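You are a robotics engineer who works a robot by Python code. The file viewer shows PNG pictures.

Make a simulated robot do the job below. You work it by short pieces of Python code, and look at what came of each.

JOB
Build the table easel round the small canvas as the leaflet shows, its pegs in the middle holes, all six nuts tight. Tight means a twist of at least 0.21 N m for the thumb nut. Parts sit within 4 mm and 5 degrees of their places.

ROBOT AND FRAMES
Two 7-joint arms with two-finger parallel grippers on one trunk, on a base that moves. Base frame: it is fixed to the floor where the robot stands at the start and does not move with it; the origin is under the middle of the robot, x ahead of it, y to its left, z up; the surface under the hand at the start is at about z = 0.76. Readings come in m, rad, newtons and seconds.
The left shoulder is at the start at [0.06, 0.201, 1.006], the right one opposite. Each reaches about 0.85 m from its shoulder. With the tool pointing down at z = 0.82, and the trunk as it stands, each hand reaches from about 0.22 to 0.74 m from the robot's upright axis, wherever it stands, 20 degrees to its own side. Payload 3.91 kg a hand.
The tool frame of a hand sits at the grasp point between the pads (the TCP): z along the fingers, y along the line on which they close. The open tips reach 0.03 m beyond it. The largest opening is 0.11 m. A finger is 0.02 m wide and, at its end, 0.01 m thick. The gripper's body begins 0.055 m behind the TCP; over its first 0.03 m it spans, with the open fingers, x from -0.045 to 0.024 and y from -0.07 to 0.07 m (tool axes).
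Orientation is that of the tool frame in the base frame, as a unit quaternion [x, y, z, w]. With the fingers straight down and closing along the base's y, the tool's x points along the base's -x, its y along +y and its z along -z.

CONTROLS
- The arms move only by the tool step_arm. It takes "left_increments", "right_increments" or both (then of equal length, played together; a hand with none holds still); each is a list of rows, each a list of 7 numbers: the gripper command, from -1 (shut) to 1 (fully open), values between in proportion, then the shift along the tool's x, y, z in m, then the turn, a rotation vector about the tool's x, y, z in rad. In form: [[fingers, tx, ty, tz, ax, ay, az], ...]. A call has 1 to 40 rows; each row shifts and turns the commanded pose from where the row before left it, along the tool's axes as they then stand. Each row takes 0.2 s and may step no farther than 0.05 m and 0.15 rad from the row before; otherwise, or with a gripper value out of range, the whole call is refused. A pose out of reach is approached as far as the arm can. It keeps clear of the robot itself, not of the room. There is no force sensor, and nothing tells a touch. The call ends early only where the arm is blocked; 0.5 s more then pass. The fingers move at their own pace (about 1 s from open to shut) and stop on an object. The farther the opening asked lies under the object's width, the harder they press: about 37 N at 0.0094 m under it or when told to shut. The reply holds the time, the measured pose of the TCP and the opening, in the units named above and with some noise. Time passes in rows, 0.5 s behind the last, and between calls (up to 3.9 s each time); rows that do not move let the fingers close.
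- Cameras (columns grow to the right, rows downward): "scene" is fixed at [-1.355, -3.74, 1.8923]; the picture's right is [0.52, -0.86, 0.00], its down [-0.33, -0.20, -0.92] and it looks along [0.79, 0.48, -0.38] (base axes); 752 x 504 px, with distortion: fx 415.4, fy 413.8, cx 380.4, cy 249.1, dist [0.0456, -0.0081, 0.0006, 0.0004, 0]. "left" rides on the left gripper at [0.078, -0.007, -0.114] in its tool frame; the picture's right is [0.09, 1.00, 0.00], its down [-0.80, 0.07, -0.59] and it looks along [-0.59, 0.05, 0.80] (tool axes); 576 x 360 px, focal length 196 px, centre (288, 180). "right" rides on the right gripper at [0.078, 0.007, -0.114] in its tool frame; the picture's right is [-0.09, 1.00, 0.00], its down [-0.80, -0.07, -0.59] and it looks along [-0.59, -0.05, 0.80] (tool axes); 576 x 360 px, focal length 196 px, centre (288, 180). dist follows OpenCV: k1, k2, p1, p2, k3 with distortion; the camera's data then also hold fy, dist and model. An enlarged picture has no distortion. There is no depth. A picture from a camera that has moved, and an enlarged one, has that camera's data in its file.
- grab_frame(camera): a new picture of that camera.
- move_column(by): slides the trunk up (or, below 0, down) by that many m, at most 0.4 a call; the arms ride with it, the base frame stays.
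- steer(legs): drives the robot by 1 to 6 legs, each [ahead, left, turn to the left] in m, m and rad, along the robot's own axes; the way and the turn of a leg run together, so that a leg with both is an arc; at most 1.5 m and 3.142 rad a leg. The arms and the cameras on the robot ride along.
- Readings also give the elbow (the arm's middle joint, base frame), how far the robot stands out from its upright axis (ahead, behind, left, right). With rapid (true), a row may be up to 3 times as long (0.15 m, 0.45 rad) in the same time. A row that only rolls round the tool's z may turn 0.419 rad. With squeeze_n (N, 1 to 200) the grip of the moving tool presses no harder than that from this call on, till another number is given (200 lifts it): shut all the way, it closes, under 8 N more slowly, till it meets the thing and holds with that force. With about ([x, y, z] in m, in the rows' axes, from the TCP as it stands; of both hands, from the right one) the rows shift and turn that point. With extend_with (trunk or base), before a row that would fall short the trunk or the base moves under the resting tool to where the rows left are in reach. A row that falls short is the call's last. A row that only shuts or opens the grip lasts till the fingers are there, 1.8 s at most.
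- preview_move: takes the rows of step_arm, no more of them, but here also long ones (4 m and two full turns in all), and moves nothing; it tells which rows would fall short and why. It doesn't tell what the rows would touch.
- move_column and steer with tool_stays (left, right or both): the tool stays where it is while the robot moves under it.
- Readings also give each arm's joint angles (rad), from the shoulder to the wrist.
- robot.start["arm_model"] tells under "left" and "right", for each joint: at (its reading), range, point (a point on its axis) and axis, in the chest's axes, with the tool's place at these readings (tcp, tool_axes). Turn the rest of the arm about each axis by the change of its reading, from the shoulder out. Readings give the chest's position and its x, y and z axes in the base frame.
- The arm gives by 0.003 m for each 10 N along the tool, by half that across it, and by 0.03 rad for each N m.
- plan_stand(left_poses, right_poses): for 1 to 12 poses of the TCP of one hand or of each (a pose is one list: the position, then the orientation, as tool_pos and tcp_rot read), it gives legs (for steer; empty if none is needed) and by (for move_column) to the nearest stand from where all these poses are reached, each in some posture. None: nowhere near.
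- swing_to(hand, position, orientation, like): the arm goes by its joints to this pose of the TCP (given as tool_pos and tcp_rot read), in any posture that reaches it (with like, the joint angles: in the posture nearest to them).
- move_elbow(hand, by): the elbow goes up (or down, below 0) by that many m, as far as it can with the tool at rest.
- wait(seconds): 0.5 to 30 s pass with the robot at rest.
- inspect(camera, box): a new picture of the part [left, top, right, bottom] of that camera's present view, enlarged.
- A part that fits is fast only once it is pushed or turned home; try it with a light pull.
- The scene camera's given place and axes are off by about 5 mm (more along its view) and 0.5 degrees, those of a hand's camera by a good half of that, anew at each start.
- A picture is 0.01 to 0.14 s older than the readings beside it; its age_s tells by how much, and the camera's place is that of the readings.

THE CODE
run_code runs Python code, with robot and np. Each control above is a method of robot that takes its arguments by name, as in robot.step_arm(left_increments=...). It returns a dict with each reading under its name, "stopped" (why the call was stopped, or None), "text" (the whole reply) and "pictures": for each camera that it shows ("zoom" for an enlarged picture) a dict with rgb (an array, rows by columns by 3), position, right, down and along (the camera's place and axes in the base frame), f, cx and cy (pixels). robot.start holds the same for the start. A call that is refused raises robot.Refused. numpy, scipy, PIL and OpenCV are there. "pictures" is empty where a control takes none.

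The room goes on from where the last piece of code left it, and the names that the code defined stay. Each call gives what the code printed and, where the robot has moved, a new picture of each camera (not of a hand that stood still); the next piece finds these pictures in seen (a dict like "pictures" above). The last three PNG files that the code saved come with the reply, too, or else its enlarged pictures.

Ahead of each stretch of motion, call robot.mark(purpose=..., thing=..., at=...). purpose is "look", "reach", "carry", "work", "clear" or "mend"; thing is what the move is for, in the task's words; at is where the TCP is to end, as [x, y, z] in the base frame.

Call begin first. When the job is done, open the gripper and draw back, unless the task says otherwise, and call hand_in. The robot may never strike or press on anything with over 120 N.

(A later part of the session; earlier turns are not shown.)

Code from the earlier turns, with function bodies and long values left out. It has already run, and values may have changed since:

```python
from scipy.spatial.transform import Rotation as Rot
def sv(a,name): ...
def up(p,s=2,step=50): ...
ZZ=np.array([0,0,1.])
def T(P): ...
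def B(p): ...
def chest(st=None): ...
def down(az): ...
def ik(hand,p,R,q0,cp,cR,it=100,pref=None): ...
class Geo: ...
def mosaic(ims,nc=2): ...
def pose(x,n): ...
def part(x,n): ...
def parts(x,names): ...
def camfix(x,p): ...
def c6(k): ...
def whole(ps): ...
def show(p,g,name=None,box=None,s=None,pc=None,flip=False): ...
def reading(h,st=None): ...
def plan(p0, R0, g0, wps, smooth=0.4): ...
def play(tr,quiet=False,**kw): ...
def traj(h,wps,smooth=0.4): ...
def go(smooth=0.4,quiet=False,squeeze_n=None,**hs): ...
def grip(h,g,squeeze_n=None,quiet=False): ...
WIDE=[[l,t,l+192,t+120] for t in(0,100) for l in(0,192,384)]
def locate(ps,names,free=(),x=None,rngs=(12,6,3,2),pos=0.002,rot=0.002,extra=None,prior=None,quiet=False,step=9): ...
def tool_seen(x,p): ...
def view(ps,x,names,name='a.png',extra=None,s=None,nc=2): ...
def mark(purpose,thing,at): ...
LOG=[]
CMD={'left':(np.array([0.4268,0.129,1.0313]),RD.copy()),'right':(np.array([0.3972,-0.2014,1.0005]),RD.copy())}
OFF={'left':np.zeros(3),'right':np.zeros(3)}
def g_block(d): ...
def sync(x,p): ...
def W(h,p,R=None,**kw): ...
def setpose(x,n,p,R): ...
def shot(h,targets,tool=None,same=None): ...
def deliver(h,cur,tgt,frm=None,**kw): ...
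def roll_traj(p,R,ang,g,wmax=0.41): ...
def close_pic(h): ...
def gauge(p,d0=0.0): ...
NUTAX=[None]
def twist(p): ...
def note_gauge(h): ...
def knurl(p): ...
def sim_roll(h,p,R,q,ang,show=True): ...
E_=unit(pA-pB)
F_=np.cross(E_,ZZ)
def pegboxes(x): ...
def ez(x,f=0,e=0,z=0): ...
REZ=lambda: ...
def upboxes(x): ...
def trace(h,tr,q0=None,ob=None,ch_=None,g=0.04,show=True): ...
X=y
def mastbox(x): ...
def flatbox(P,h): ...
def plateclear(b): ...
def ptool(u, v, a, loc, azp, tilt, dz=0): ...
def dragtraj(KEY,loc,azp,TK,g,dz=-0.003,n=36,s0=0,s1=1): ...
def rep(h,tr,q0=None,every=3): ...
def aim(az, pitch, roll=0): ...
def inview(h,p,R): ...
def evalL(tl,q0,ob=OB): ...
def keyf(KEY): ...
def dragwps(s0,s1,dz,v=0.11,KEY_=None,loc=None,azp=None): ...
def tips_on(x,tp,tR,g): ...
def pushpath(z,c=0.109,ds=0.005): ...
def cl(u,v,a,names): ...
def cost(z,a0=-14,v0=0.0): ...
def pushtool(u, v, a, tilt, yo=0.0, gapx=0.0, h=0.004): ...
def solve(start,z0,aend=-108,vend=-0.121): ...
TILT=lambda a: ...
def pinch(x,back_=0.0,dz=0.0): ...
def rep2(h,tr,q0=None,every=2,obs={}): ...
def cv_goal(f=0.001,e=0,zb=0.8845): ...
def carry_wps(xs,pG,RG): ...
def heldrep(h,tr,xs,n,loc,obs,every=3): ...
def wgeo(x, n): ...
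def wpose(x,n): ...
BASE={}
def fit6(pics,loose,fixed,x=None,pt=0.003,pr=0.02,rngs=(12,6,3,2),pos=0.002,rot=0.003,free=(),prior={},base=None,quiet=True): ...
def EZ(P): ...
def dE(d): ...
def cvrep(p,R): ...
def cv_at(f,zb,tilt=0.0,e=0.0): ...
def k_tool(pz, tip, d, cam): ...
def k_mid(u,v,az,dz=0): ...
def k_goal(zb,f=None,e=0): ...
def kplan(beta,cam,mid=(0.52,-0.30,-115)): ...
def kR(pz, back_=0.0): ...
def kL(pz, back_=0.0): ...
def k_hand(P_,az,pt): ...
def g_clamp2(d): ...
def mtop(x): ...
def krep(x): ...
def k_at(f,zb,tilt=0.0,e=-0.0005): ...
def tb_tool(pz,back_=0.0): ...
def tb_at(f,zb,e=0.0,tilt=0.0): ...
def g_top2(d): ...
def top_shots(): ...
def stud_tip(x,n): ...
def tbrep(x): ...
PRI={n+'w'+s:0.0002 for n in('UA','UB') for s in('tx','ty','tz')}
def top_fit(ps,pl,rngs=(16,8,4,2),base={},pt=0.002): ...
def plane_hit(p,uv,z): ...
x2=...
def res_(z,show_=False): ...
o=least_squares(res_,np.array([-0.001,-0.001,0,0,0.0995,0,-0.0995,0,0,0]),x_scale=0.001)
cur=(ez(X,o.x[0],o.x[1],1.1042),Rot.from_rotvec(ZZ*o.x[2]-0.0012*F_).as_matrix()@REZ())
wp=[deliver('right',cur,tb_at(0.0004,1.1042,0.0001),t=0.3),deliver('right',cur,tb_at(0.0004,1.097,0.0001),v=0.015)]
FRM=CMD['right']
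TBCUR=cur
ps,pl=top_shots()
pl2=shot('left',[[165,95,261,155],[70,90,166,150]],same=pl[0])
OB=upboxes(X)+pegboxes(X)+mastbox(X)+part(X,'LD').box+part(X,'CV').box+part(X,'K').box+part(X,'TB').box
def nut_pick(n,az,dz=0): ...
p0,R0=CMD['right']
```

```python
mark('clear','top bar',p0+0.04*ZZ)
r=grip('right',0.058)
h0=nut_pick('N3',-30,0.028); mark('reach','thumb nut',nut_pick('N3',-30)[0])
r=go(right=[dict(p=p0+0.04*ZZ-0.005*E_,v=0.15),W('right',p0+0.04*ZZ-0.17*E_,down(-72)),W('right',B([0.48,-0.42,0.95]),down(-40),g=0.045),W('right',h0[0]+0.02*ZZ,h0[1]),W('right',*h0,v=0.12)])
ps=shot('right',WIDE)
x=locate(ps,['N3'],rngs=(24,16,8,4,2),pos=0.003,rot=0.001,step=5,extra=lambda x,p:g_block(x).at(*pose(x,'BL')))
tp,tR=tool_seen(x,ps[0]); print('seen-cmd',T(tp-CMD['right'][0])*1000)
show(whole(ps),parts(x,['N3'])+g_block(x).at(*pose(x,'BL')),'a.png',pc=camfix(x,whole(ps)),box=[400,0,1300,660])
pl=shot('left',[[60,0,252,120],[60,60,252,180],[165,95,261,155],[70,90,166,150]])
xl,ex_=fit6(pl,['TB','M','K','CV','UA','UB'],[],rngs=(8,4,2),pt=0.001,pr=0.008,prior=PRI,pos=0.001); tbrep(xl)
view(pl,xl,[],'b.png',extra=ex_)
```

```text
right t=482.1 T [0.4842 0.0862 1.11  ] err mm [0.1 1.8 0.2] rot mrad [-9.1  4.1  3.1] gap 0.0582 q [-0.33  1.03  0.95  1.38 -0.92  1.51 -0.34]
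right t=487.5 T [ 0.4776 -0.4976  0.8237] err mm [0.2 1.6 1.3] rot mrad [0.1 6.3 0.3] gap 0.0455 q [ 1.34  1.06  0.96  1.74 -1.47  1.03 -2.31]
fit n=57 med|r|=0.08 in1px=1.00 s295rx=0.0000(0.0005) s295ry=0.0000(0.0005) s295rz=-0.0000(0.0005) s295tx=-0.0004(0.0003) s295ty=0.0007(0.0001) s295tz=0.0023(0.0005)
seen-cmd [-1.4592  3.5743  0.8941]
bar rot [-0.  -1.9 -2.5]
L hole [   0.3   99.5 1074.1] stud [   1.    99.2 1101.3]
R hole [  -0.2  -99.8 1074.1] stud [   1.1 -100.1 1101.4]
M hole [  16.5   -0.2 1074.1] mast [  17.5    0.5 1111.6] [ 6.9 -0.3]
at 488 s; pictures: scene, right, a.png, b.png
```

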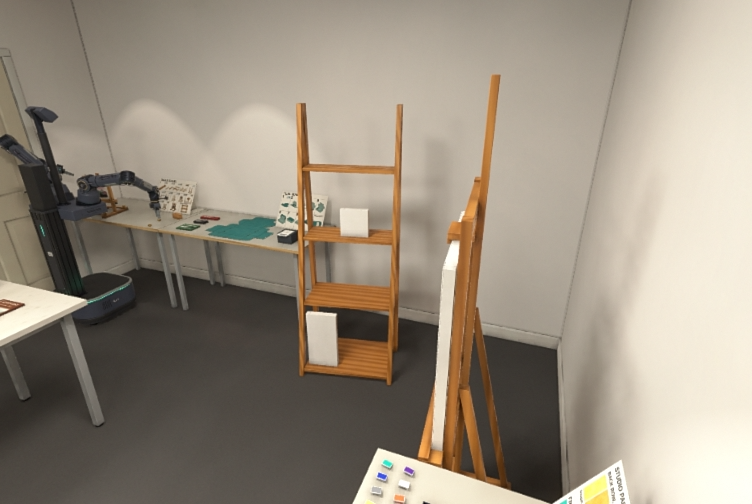

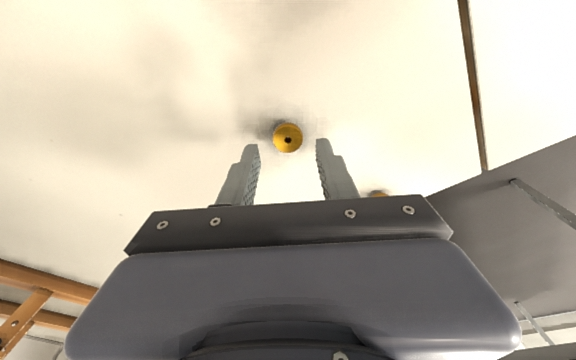

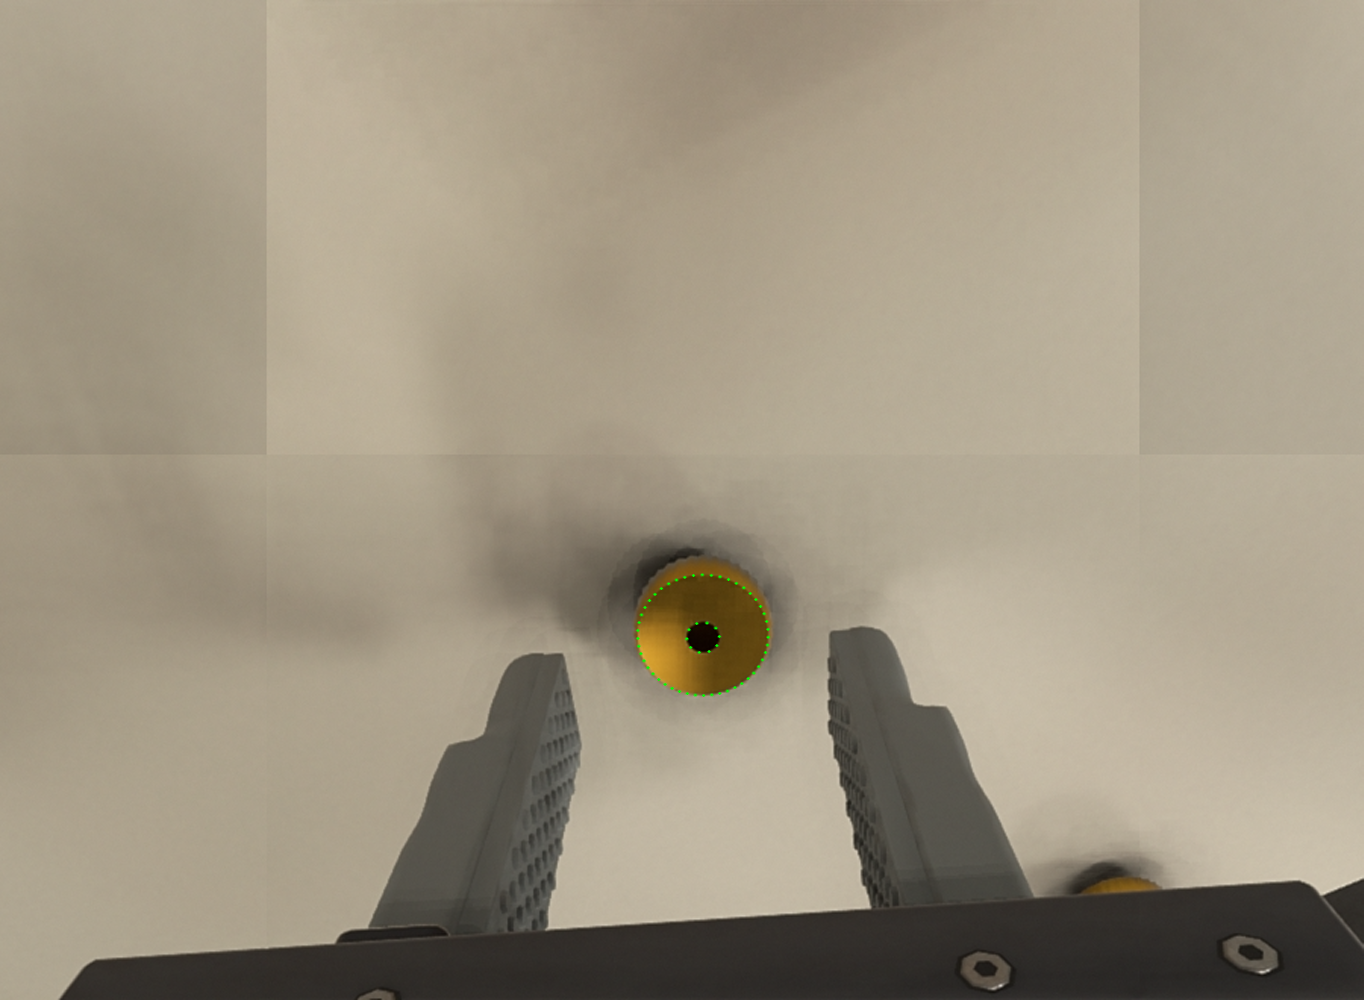

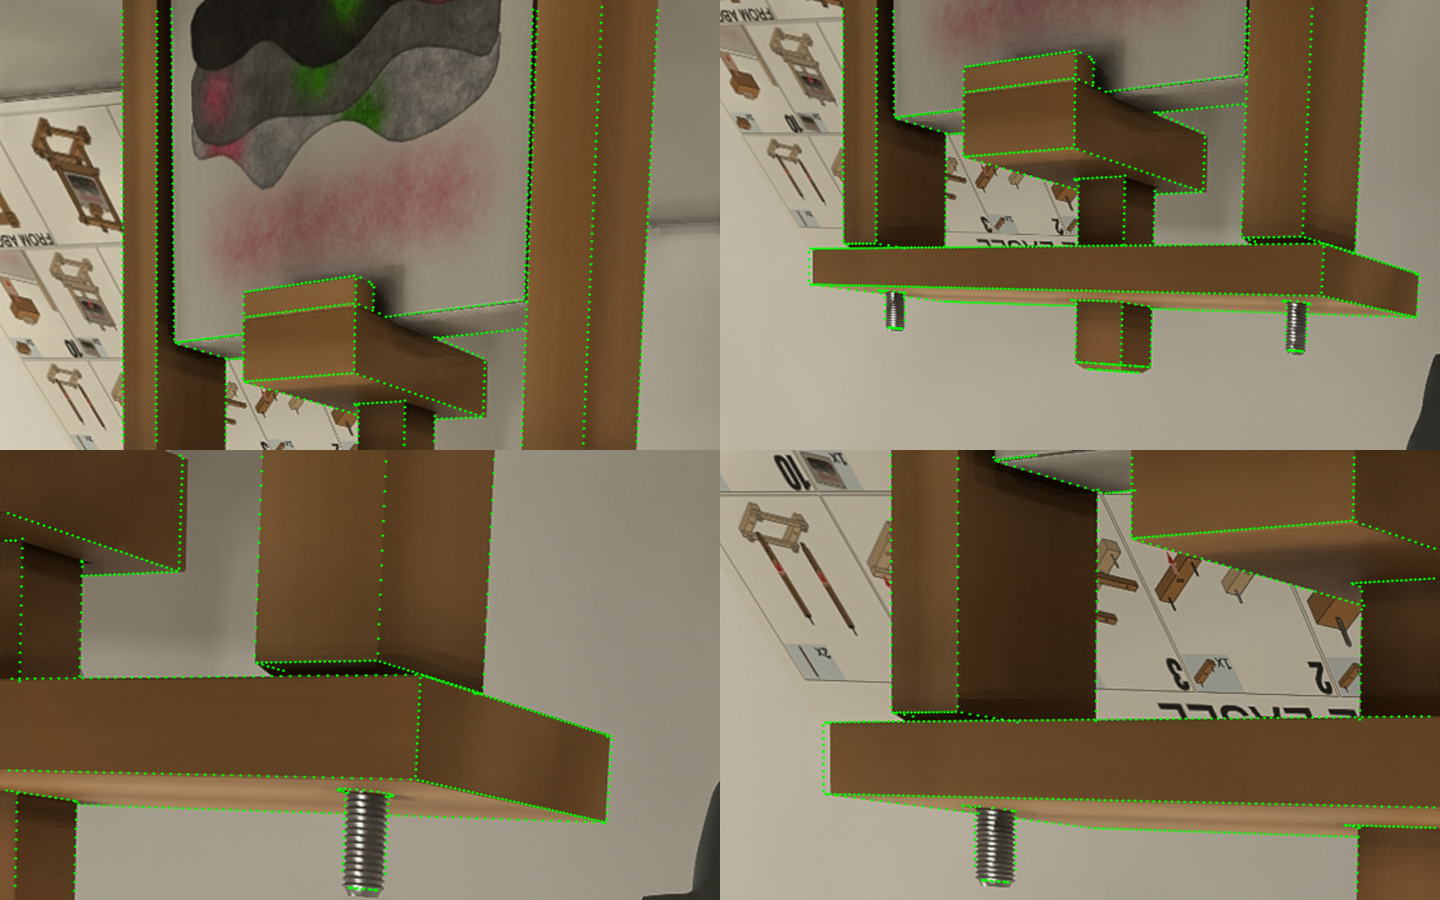

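```python
for n in('TB','M','K','CV'): setpose(X,n,*wpose(xl,n))
ZTOP=1.1021; ZS=1.0741+X['tH']; print(NUTAX)
sync(x,ps[0]); g=nut_pick('N3',-30)
r=go(right=[W('right',*g,v=0.08,g=0.036)],quiet=True); r=grip('right',0.0)
p=close_pic('right'); y,im=gauge(p); print(np.round([y['x']*1e3,y['y']*1e3,y['z']*1e3],1))
def over_stud(e,az,y,h=0.008,f=0.0012):
    R=down(az); return ez(X,f,e,ZTOP+h+X['nH'])-R@np.array([y['x'],y['y'],y['z']]),R
s0=over_stud(-0.0998,45,y); p0,R0=CMD['right']; OFF['right']=np.array([-0.0015,0.002,-0.0015])
wp=[dict(p=p0+0.05*ZZ),W('right',B([0.49,-0.25,1.10]),down(8)),W('right',ez(X,0,-0.16,1.165),down(37)),W('right',s0[0]+0.014*ZZ-0.008*E_,s0[1]),W('right',*s0,v=0.08)]
tr=traj('right',wp); trace('right',tr,ob=OB)
mark('carry','thumb nut',s0[0]-0.018*ZZ)
r=play({'right':tr})
def g_all(x,names): return parts(x,names)
ps=shot('right',WIDE+[[240,110,336,170]]); pl=shot('left',[[60,60,252,180],[65,110,161,170]])
show(whole(ps[:6]),parts(X,['TB','UA','UB','M','K','A','B','C1','C2']),'a.png',box=[300,0,1400,660]); view(pl,X,['TB','UA','UB','M','K'],'b.png')
```

```text
[None]
right t=489.4 T [ 0.4788 -0.498   0.7931] err mm [1.2 1.9 1. ] rot mrad [3.2 3.1 6.2] gap 0.0264 q [ 1.33  1.13  0.92  1.71 -1.54  1.   -2.31]
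[-1.  -0.1 20.2]
right 20 e 0.0001 dq 0.15 wall 0.308 cam/back@11 obst 0.016 fing/3@19 q [-0.06  1.    1.26  1.5  -1.02  1.69 -2.53] q4max 2.00 |q7|max 2.54 q2min 0.68 [ 0.45 -0.3   1.29]
right t=494.5 T [0.4914 0.007  1.1465] err mm [0.  1.9 1.3] rot mrad [-0.5  8.2  2.8] gap 0.0264 q [-0.06  0.99  1.25  1.51 -1.01  1.69 -2.53]
at 494 s; pictures: scene, right, a.png, b.png
```

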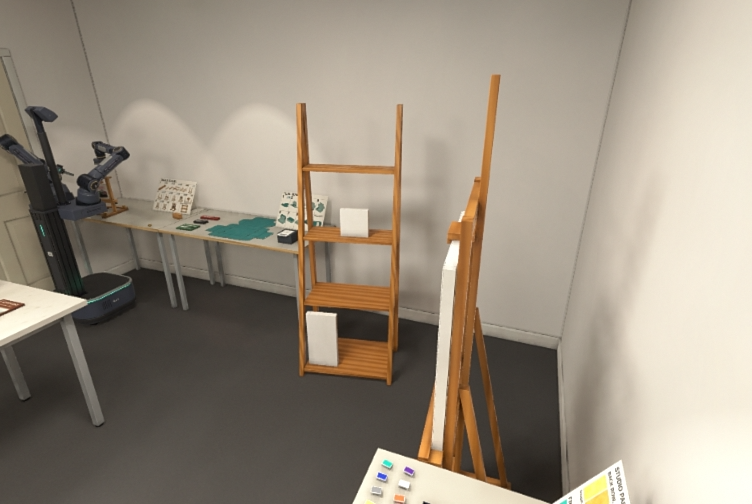

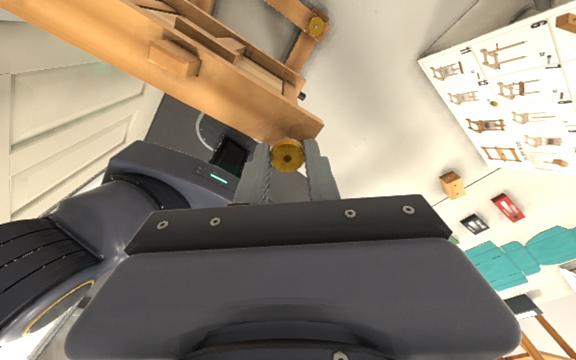

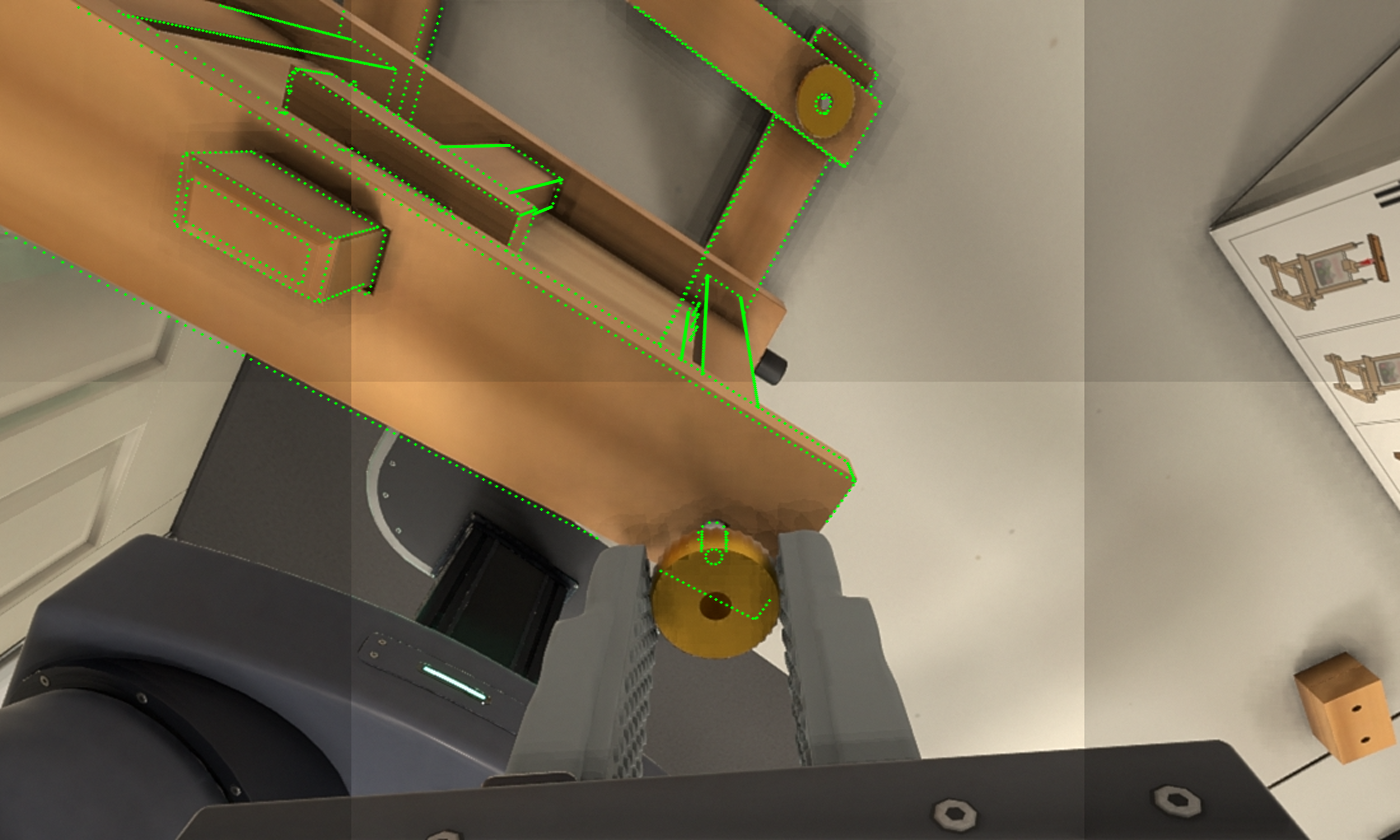

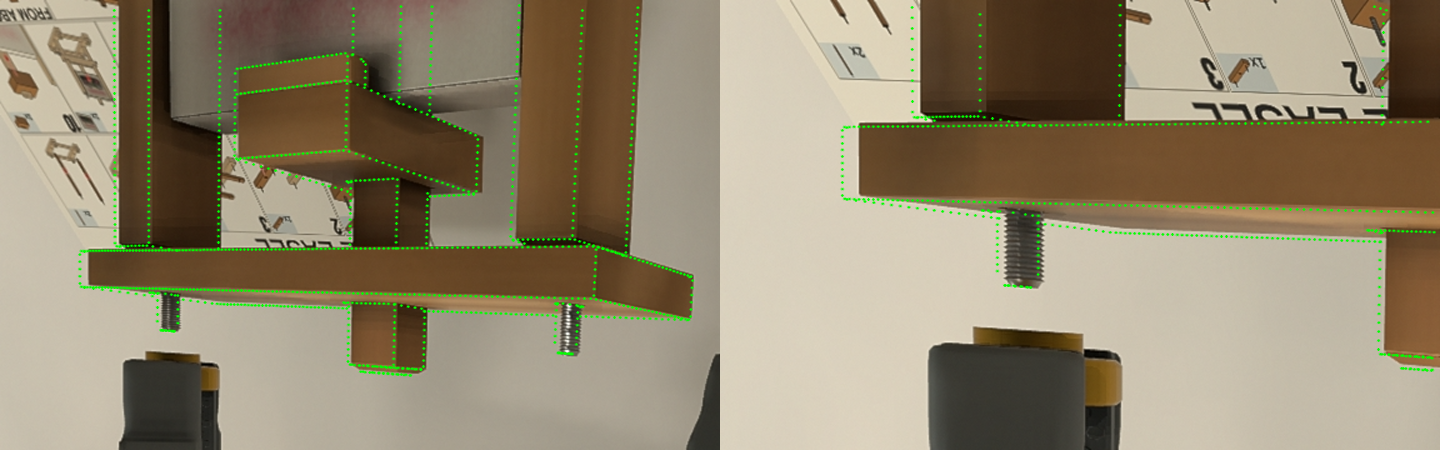

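```python
def nut_geo(top,n): 
    return Geo().circle(top,-n,X['nR'],24).circle(top,-n,0.0033,12).cylinder(top+n*0.0085,top+n*X['nH'],X.get('nC',0.0083))
def nut_over(ps,pl,y,st,rngs=(12,6,3,2)):
    def exn(x,p):
        tp,tR=tool_seen(x,ps[0]); top=tp+tR@np.array([y['x'],y['y'],y['z']]); g=nut_geo(top,tR[:,2])
        if p['hand']=='left': g.seg=[]
        else: g.cyl=[]; g.box=[(top+tR[:,2]*0.0035,tR,np.array([0.0125,0.0125,0.0035]))]
        return g
    x=dict(X); pri=dict(PRI); fr=[]
    for n in('TB','UA','UB','M','K'):
        BASE[n]=pose(X,n)
        for i,k in enumerate(c6(n+'w')): x[k]=0.; pri.setdefault(k,0.006 if i<3 else 0.0015); fr.append(k)
    def ex(x,p):
        g=exn(x,p)
        for n in('TB','UA','UB','M','K'): g=g+wgeo(x,n)
        return g+parts(X,['CV','LD']).occ()
    x=locate(ps+pl,['A','B','C1','C2'],fr,x=x,extra=ex,prior=pri,rngs=rngs,pos=0.002,rot=0.003,quiet=True,step=7)
    tp,tR=tool_seen(x,ps[0]); nb=tp+tR@np.array([y['x'],y['y'],y['z']+X['nH']]); pb,Rb=wpose(x,'TB'); sg=1 if st=='UB' else -1
    print('nut bottom',(EZ(nb)*1000).round(1),'stud',(EZ(stud_tip(x,st))*1000).round(1),'hole',(EZ(pb+sg*Rb[:,0]*X['S'])*1000).round(1),'tool tilt',(dE(tR[:,2])*1000).round(1)[:2],'seen-cmd',(T(tp-CMD['right'][0])*1000).round(1))
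    return x,ex,nb
y,_=gauge(close_pic('right')); print(np.round([y['x']*1e3,y['y']*1e3,y['z']*1e3],1))
x,ex_,nb=nut_over(ps,pl,y,'UB')
view([ps[1],ps[6]]+pl,x,['A','B','C1','C2'],'a.png',extra=ex_)
```

```text
[-0.8 -0.1 20. ]
nut bottom [   1.  -100.  1110.7] stud [   0.8  -99.9 1102.1] hole [   0.2 -100.7 1073.1] tool tilt [-1.4 -2.2] seen-cmd [-1.3  2.  -1.2]
at 494 s; pictures: a.png
```

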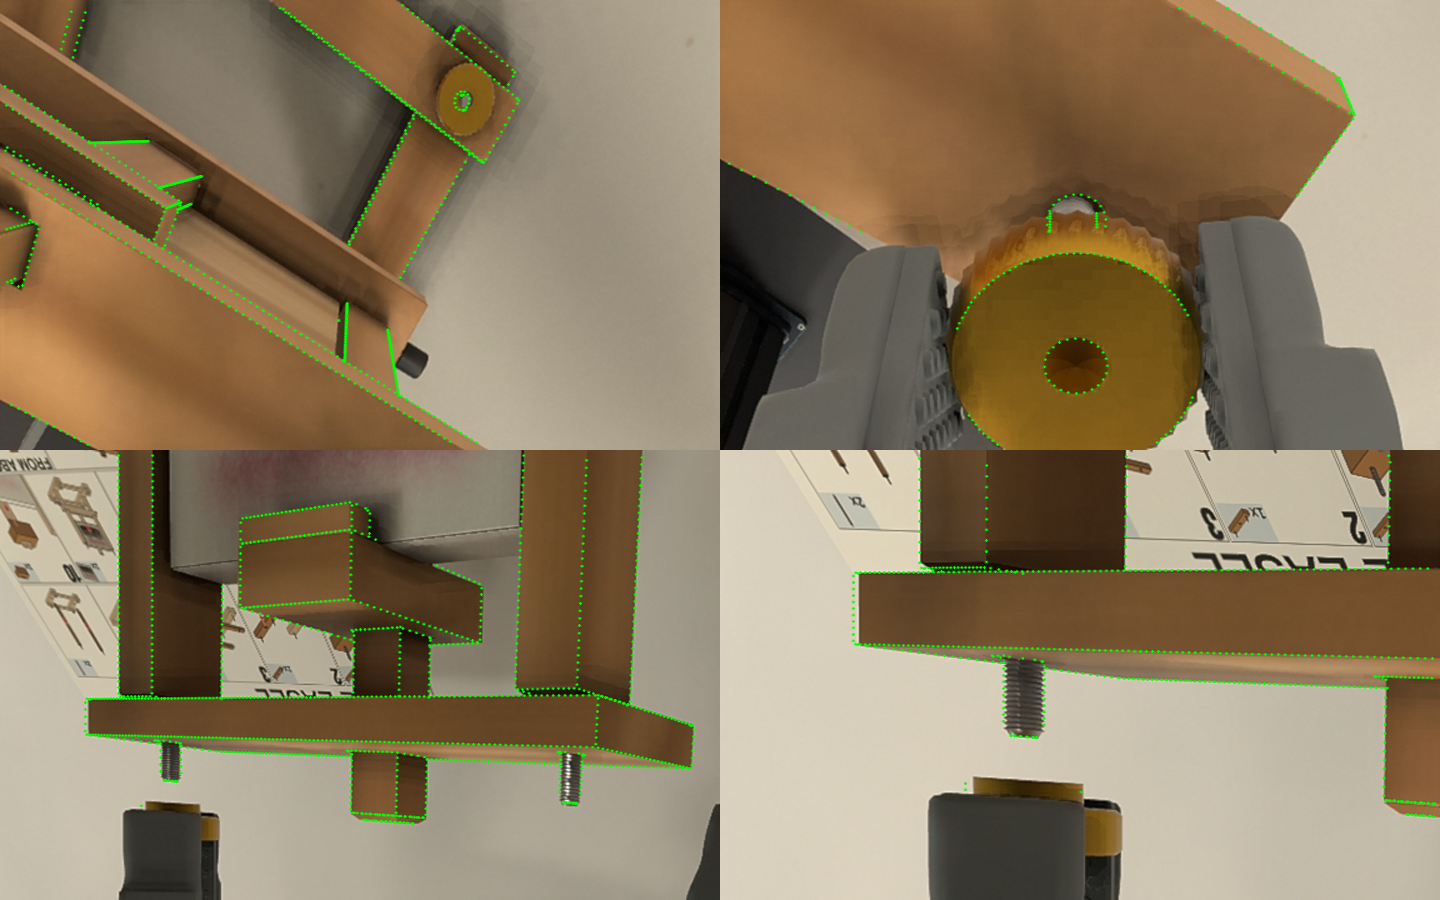

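```python
X['nC']=0.0077; p0,R0=CMD['right']; d=-0.0005*F_-0.0001*E_
r=go(right=[dict(p=p0+d-0.006*ZZ,v=0.03),dict(p=p0+d-0.0187*ZZ,v=0.025)],smooth=0.3)
GA=[]; y=note_gauge('right')
def side_pic(st): return shot('left',[[70,95,166,155]] if st=='UB' else [[165,100,261,160]])[0]
SP=[up(side_pic('UB'),1.25)]; sv(SP[-1],'b.png')
```

```text
right t=495.9 T [0.4914 0.006  1.1268] err mm [0.5 1.1 0.3] rot mrad [-0.5  8.2  2.8] gap 0.0264 q [-0.04  1.02  1.25  1.54 -1.04  1.66 -2.51]
   nut top in tool mm [-0.9 -0.1 20.1] STUD TIP -3.65 mm twist mrad -1.3
at 496 s; pictures: scene, right, a.png, b.png
```

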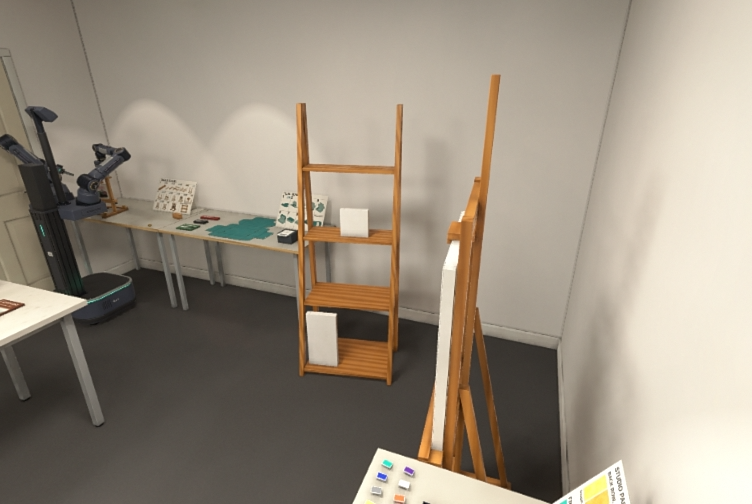

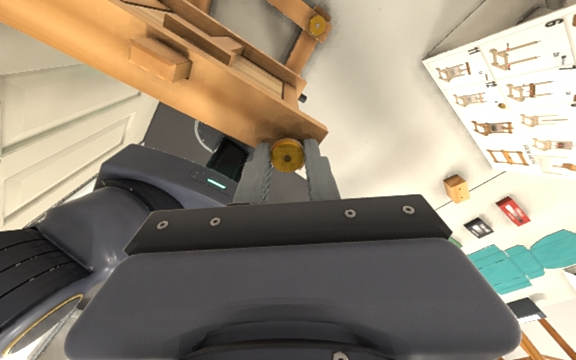

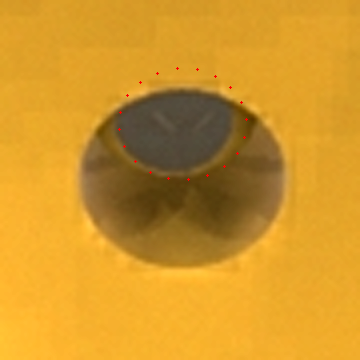

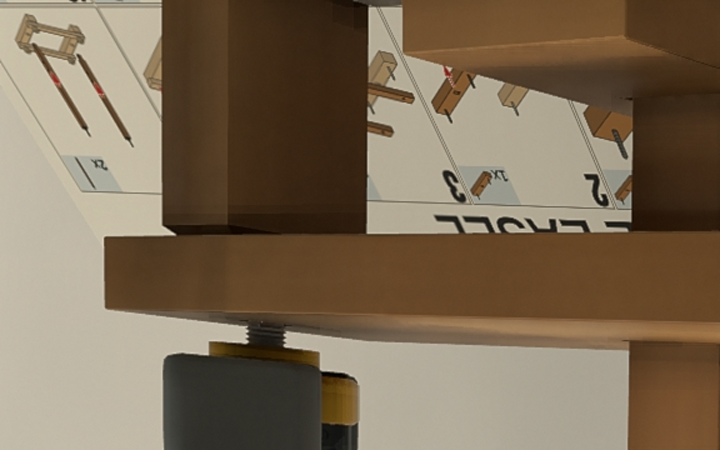

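```python
p0,R0=CMD['right']; p2=p0+R0[:,0]*y['x']*0.8+R0[:,1]*y['y']-0.0026*ZZ
mark('work','thumb nut',p2)
r=play({'right':[((p0+p2)/2,R0,0.0),(p2,R0,0.0)]+roll_traj(p2,R0,5.5,0.0)})
y=note_gauge('right'); SP.append(up(side_pic('UB'),1.25)); sv(mosaic(SP[-2:],2),'b.png')
```

```text
right t=499.8 T [0.4889 0.0071 1.125 ] err mm [-1.5  2.6  1.1] rot mrad [1.4 4.8 1. ] gap 0.0263 q [-0.65  0.63  0.14  1.56 -0.35  1.23  2.51]
   nut top in tool mm [-1.  -0.1 20.3] STUD TIP -1.90 mm twist mrad 0.1
at 500 s; pictures: scene, right, a.png, b.png
```

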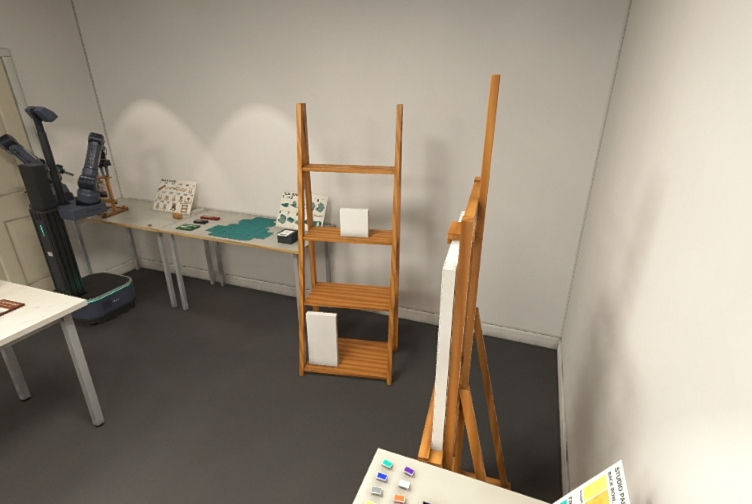

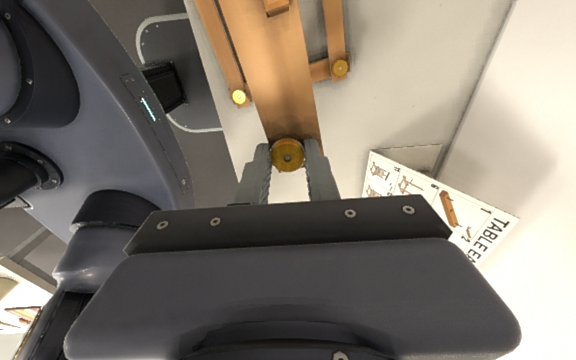

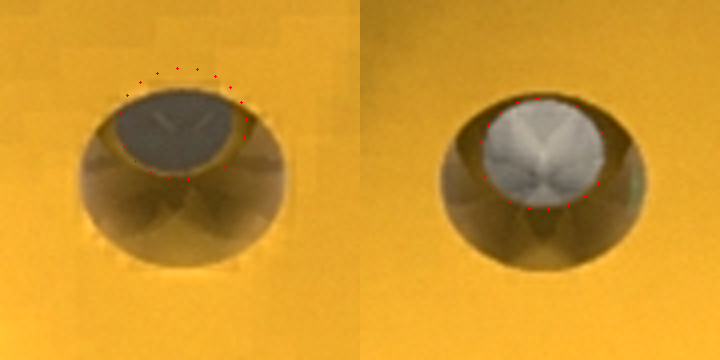

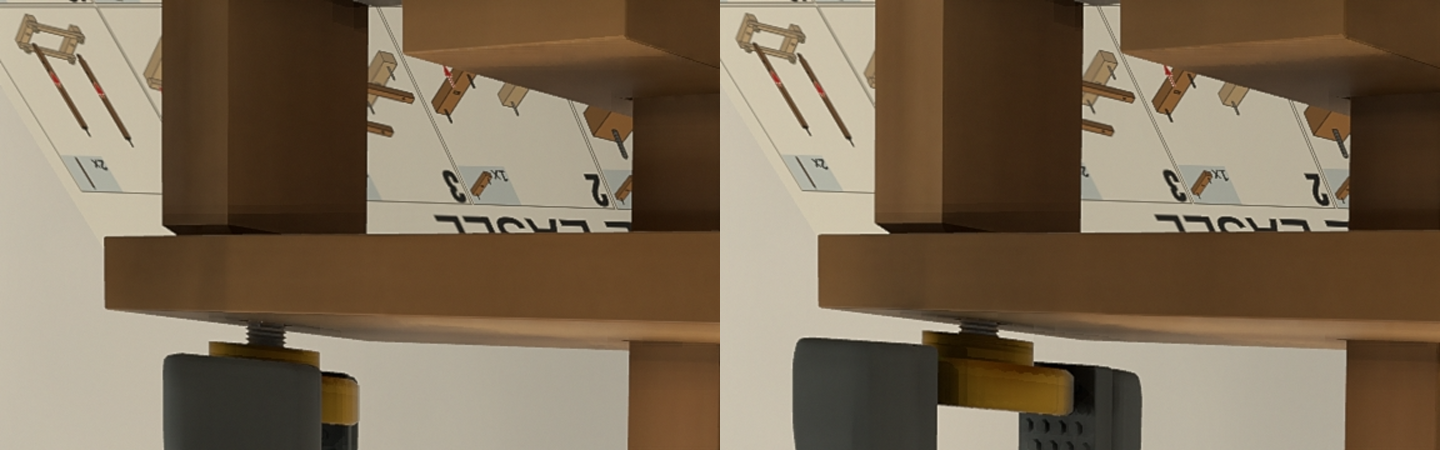

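```python
def stroke2(h,back,fwd,dz=0.0006,slow=0):
    p,R=CMD[h]; tr=[(p,R,0.035)]+roll_traj(p,R,-back,0.035); R=tr[-1][1]; tr+=[(p,R,0.0)]
    if dz: p=p-dz*ZZ; tr+=[(p,R,0.0)]
    if not slow: tr+=roll_traj(p,R,fwd,0.0)
    else:
        fast=fwd-slow; n=int(np.ceil((fast-0.2)/0.41)); inc=[0.2]+[(fast-0.2)/n]*n+[0.28]; m=int(np.ceil((slow-0.28)/0.16)); inc+=list(np.linspace(1.3,0.7,m)*(slow-0.28)/m)
        tr+=[(p,R@Rot.from_rotvec([0,0,t]).as_matrix(),0.0) for t in np.cumsum(inc)]
    return play({h:tr})
for k in range(2):
    stroke2('right',5.5,5.5); y=note_gauge('right'); SP.append(up(side_pic('UB'),1.25))
sv(mosaic(SP[-2:],2),'b.png')
```

```text
right t=508.4 T [0.4902 0.0066 1.1243] err mm [-0.2  2.   1. ] rot mrad [-2.4  9.4  1. ] gap 0.0262 q [-0.64  0.64  0.15  1.55 -0.36  1.24  2.51]
   nut top in tool mm [-0.  -0.1 19.6] STUD TIP -1.10 mm twist mrad 1.1
right t=516.6 T [0.4914 0.0058 1.1227] err mm [ 1.   1.3 -0. ] rot mrad [-0.9 10.7 -0.3] gap 0.0261 q [-0.62  0.64  0.18  1.55 -0.37  1.24  2.52]
   nut top in tool mm [-0.9 -0.1 20.2] STUD TIP -0.25 mm twist mrad 2.3
at 517 s; pictures: scene, a.png, b.png
```

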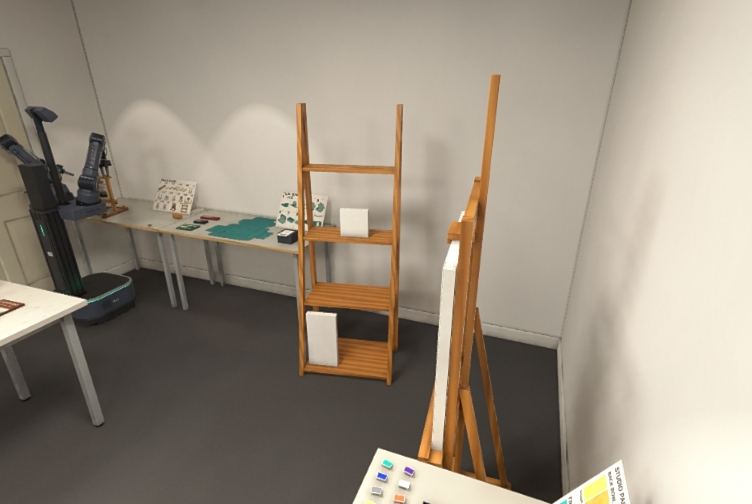

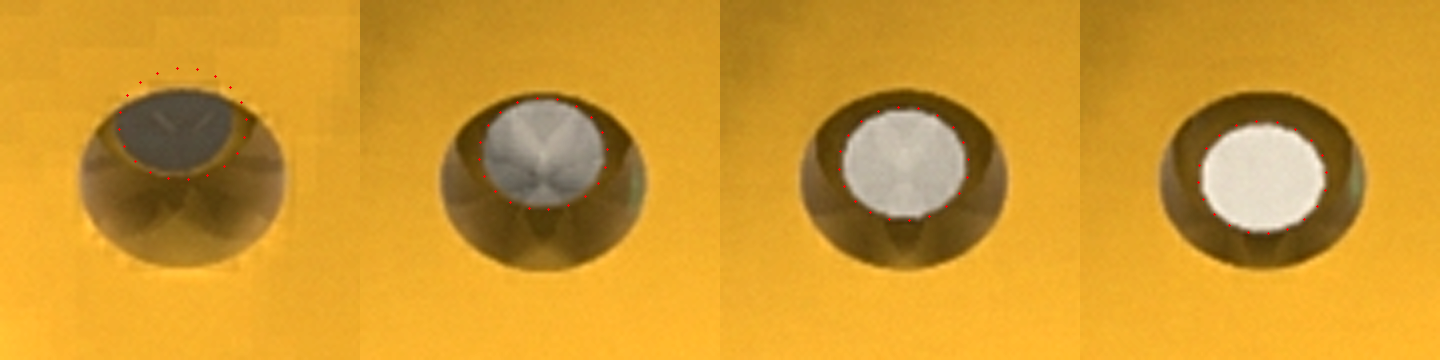

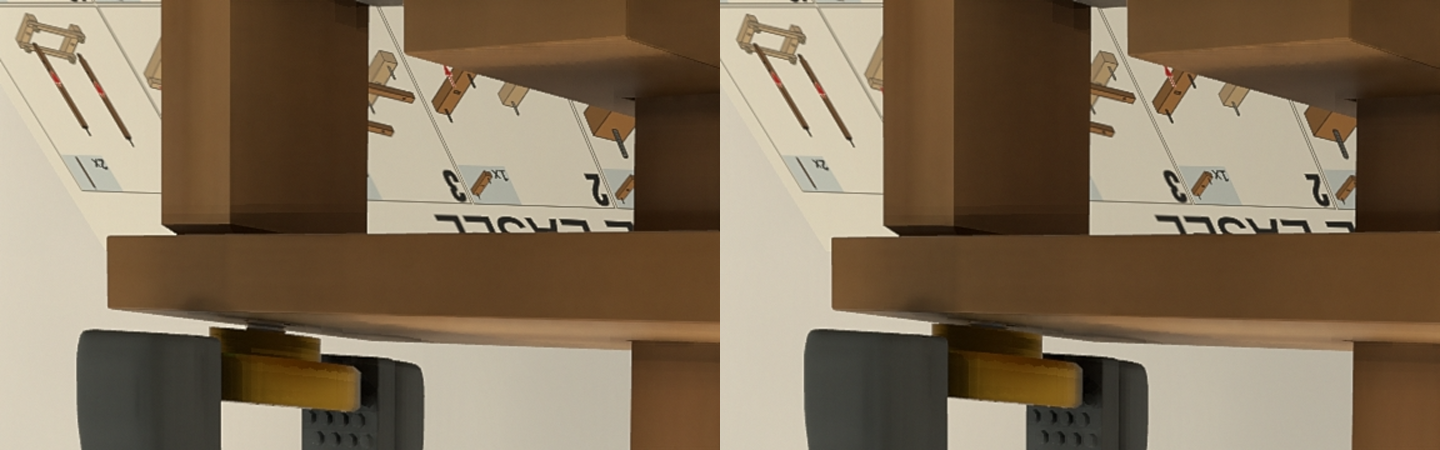

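```python
stroke2('right',5.5,5.5); y=note_gauge('right'); SP.append(up(side_pic('UB'),1.25))
if abs(twist(close_pic('right')))<7:
    stroke2('right',5.5,4.5,dz=0.0,slow=0.9); y=note_gauge('right'); SP.append(up(side_pic('UB'),1.25))
sv(mosaic(SP[-2:],2),'b.png')
```

```text
right t=524.7 T [0.49   0.0073 1.1214] err mm [-0.3  2.8 -0.7] rot mrad [1.7 7.6 1. ] gap 0.025 q [-0.62  0.64  0.18  1.56 -0.38  1.23  2.52]
   nut top in tool mm [-0.9 -0.1 19.5] STUD TIP 0.65 mm twist mrad 0.6
right t=532.6 T [0.4905 0.0074 1.1213] err mm [ 0.2  2.9 -0.8] rot mrad [0.1 6.3 6.9] gap 0.025 q [-0.49  0.66  0.38  1.56 -0.49  1.27  1.6 ]
   nut top in tool mm [ 0.4 -0.  18.6] STUD TIP 1.05 mm twist mrad -7.4
at 533 s; pictures: scene, right, a.png, b.png
```

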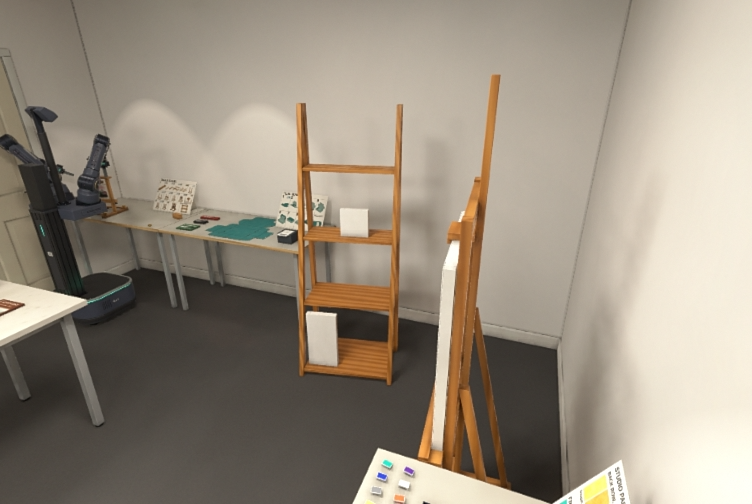

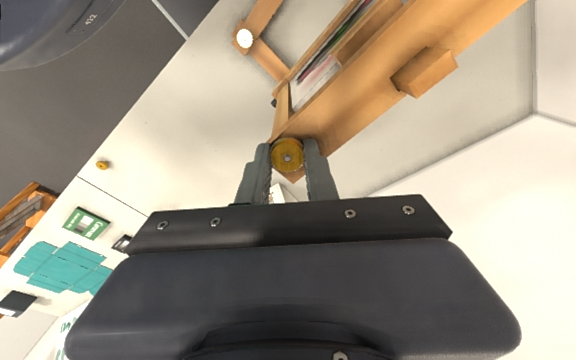

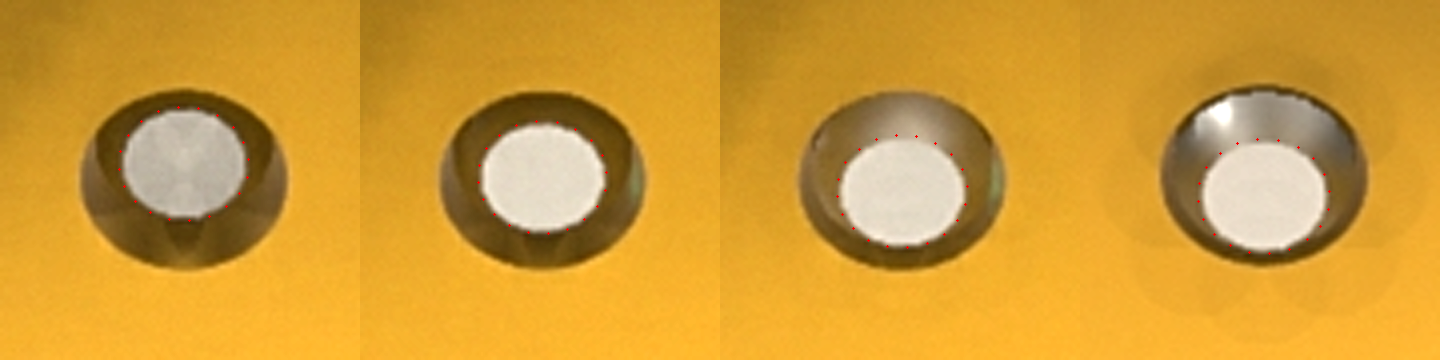

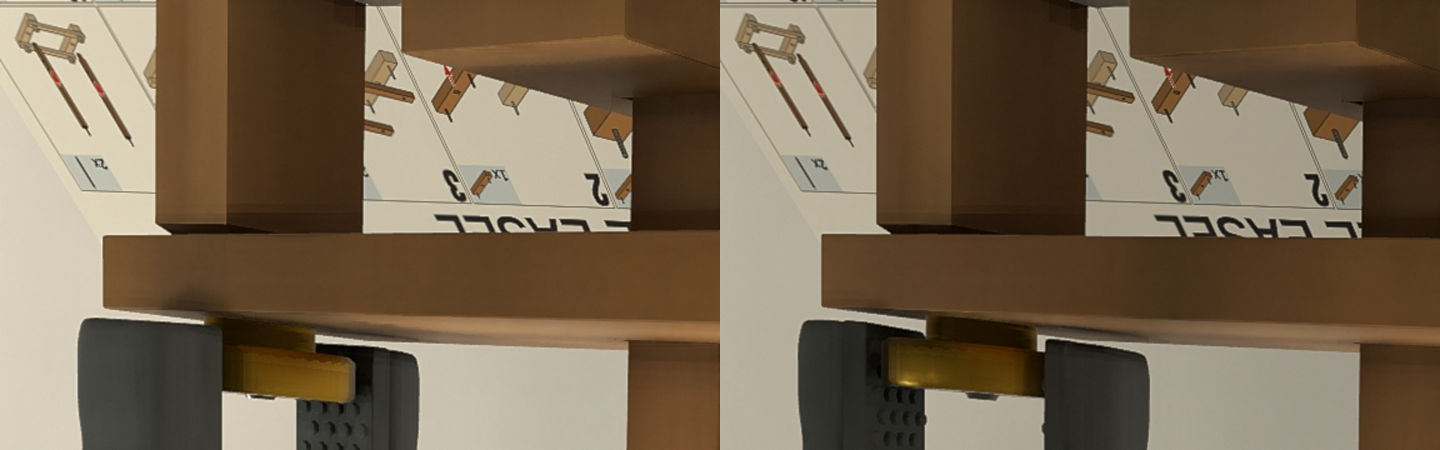

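```python
for tag,st,cm in LOG:
    for h in('left','right'):
        g=st[h+'_finger_gap']
        if 0.022<g<0.036 and abs(Rot.from_quat(st[h+'_tcp_rot']).as_matrix()[2,2]+1)<0.01 and tag=='step':
            p,R=reading(h,st); tw=Rot.from_matrix(cm[h][1].T@R).as_rotvec()[2]*1000
            key=(h,tuple(cm[h][1].round(4).ravel()),round(g,3))
            if globals().get('_lk'+h)==key: continue
            globals()['_lk'+h]=key
            if st['time_s']<260 or st['time_s']>490: print('%.0f'%st['time_s'],h,'gap %.4f'%g,'tw %.1f'%tw,'q7 %.2f'%st[h+'_joint angles'][6],T(p).round(3))
p=close_pic('right'); print('knurl',knurl(p),twist(p))
pl=shot('left',[[60,0,252,120],[60,60,252,180],[165,95,261,155],[70,90,166,150]]); ps=shot('right',WIDE)
def top_state(pics,rngs=(16,8,4,2),pr=0.02,base=None):
    x,ex=fit6(pics,['TB','M','K','CV','UA','UB','LD'],['A','B','C1','C2'],rngs=rngs,pt=0.0015,pr=pr,prior=PRI,pos=0.0015,base=base)
    tbrep(x)
    for n,m in(('UA','A'),('UB','B')):
        R=wpose(x,n)[1]; print(n,'lean',(dE(R[:,0])*1000).round(1)[:2],'twist deg %.1f'%np.degrees(np.arctan(R[:,1]@F_/(R[:,1]@E_))*-1))
    return x,ex
x,ex_=top_state(pl+ps); view(pl,x,[],'b.png',extra=ex_); show(whole(ps),parts(x,['A','B','C1','C2'])+ex_(x,None),'a.png',pc=camfix(x,whole(ps)),box=[500,0,1728,660])
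```

```text
5 left gap 0.0333 tw 3.0 q7 0.00 [0.464 0.28  0.796]
8 left gap 0.0333 tw 4.7 q7 0.31 [0.455 0.22  0.797]
26 left gap 0.0342 tw -1.8 q7 0.78 [0.491 0.021 0.815]
28 left gap 0.0342 tw -4.0 q7 0.79 [0.489 0.018 0.804]
38 right gap 0.0288 tw -0.7 q7 -1.11 [ 0.664 -0.272  0.792]
42 right gap 0.0288 tw -0.3 q7 -0.64 [0.578 0.119 0.846]
44 right gap 0.0288 tw -1.9 q7 -0.64 [0.578 0.12  0.832]
53 right gap 0.0289 tw 1.2 q7 -1.11 [ 0.597 -0.332  0.792]
57 right gap 0.0290 tw 1.7 q7 -0.12 [0.373 0.084 0.846]
59 right gap 0.0290 tw -3.5 q7 -0.11 [0.37  0.084 0.833]
70 left gap 0.0259 tw -0.0 q7 2.48 [0.738 0.07  0.794]
73 left gap 0.0259 tw -2.2 q7 2.78 [0.557 0.237 0.85 ]
80 left gap 0.0259 tw -4.1 q7 -2.21 [0.558 0.237 0.831]
88 left gap 0.0259 tw 2.8 q7 -1.18 [0.558 0.237 0.827]
95 left gap 0.0267 tw 2.8 q7 -1.18 [0.558 0.237 0.828]
110 left gap 0.0256 tw -1.5 q7 -1.18 [0.558 0.237 0.828]
117 left gap 0.0269 tw -4.4 q7 -1.18 [0.557 0.237 0.83 ]
119 left gap 0.0254 tw -8.0 q7 -1.41 [0.557 0.238 0.83 ]
121 left gap 0.0257 tw -2.4 q7 -1.41 [0.557 0.236 0.827]
143 right gap 0.0268 tw 2.1 q7 2.45 [0.592 0.039 0.828]
175 right gap 0.0252 tw -9.2 q7 2.45 [0.592 0.04  0.827]
187 left gap 0.0251 tw -2.2 q7 1.37 [ 0.474 -0.294  0.793]
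187 right gap 0.0261 tw -2.9 q7 -0.51 [ 0.649 -0.48   0.793]
193 left gap 0.0251 tw 2.5 q7 2.40 [0.351 0.199 0.847]
193 right gap 0.0261 tw -1.2 q7 -0.29 [0.385 0.004 0.849]
200 left gap 0.0266 tw -7.5 q7 -2.48 [0.351 0.201 0.83 ]
208 left gap 0.0265 tw -3.1 q7 -2.48 [0.351 0.2   0.828]
217 right gap 0.0254 tw 3.3 q7 -0.26 [0.384 0.006 0.831]
233 left gap 0.0249 tw -18.3 q7 -2.46 [0.351 0.201 0.831]
234 left gap 0.0351 tw -7.5 q7 -2.48 [0.351 0.201 0.829]
236 left gap 0.0262 tw -4.9 q7 -2.48 [0.351 0.201 0.83 ]
243 right gap 0.0264 tw -5.5 q7 2.18 [0.384 0.005 0.83 ]
494 right gap 0.0264 tw -2.8 q7 -2.53 [0.491 0.007 1.146]
500 right gap 0.0263 tw -1.0 q7 2.51 [0.489 0.007 1.125]
525 right gap 0.0250 tw -1.0 q7 2.52 [0.49  0.007 1.121]
533 right gap 0.0250 tw -6.9 q7 1.60 [0.491 0.007 1.121]
knurl (np.int64(35), np.float64(-3.5468835577225137), np.float64(14667.474273208702)) -7.4
bar rot [  5.4   2.6 -30.2]
L hole [   3.6  100.6 1074.4] stud [   8.3   98.3 1101.9]
R hole [  -2.5  -98.6 1073.4] stud [   0.3 -100.8 1102.1]
M hole [  17.     0.5 1073.9] mast [  18.6    0.9 1111.1] [10.1 -0.8]
UA lean [26.5 -2.6] twist deg -0.0
UB lean [ 0.4 -5.1] twist deg -3.1
at 533 s; pictures: b.png, a.png
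```

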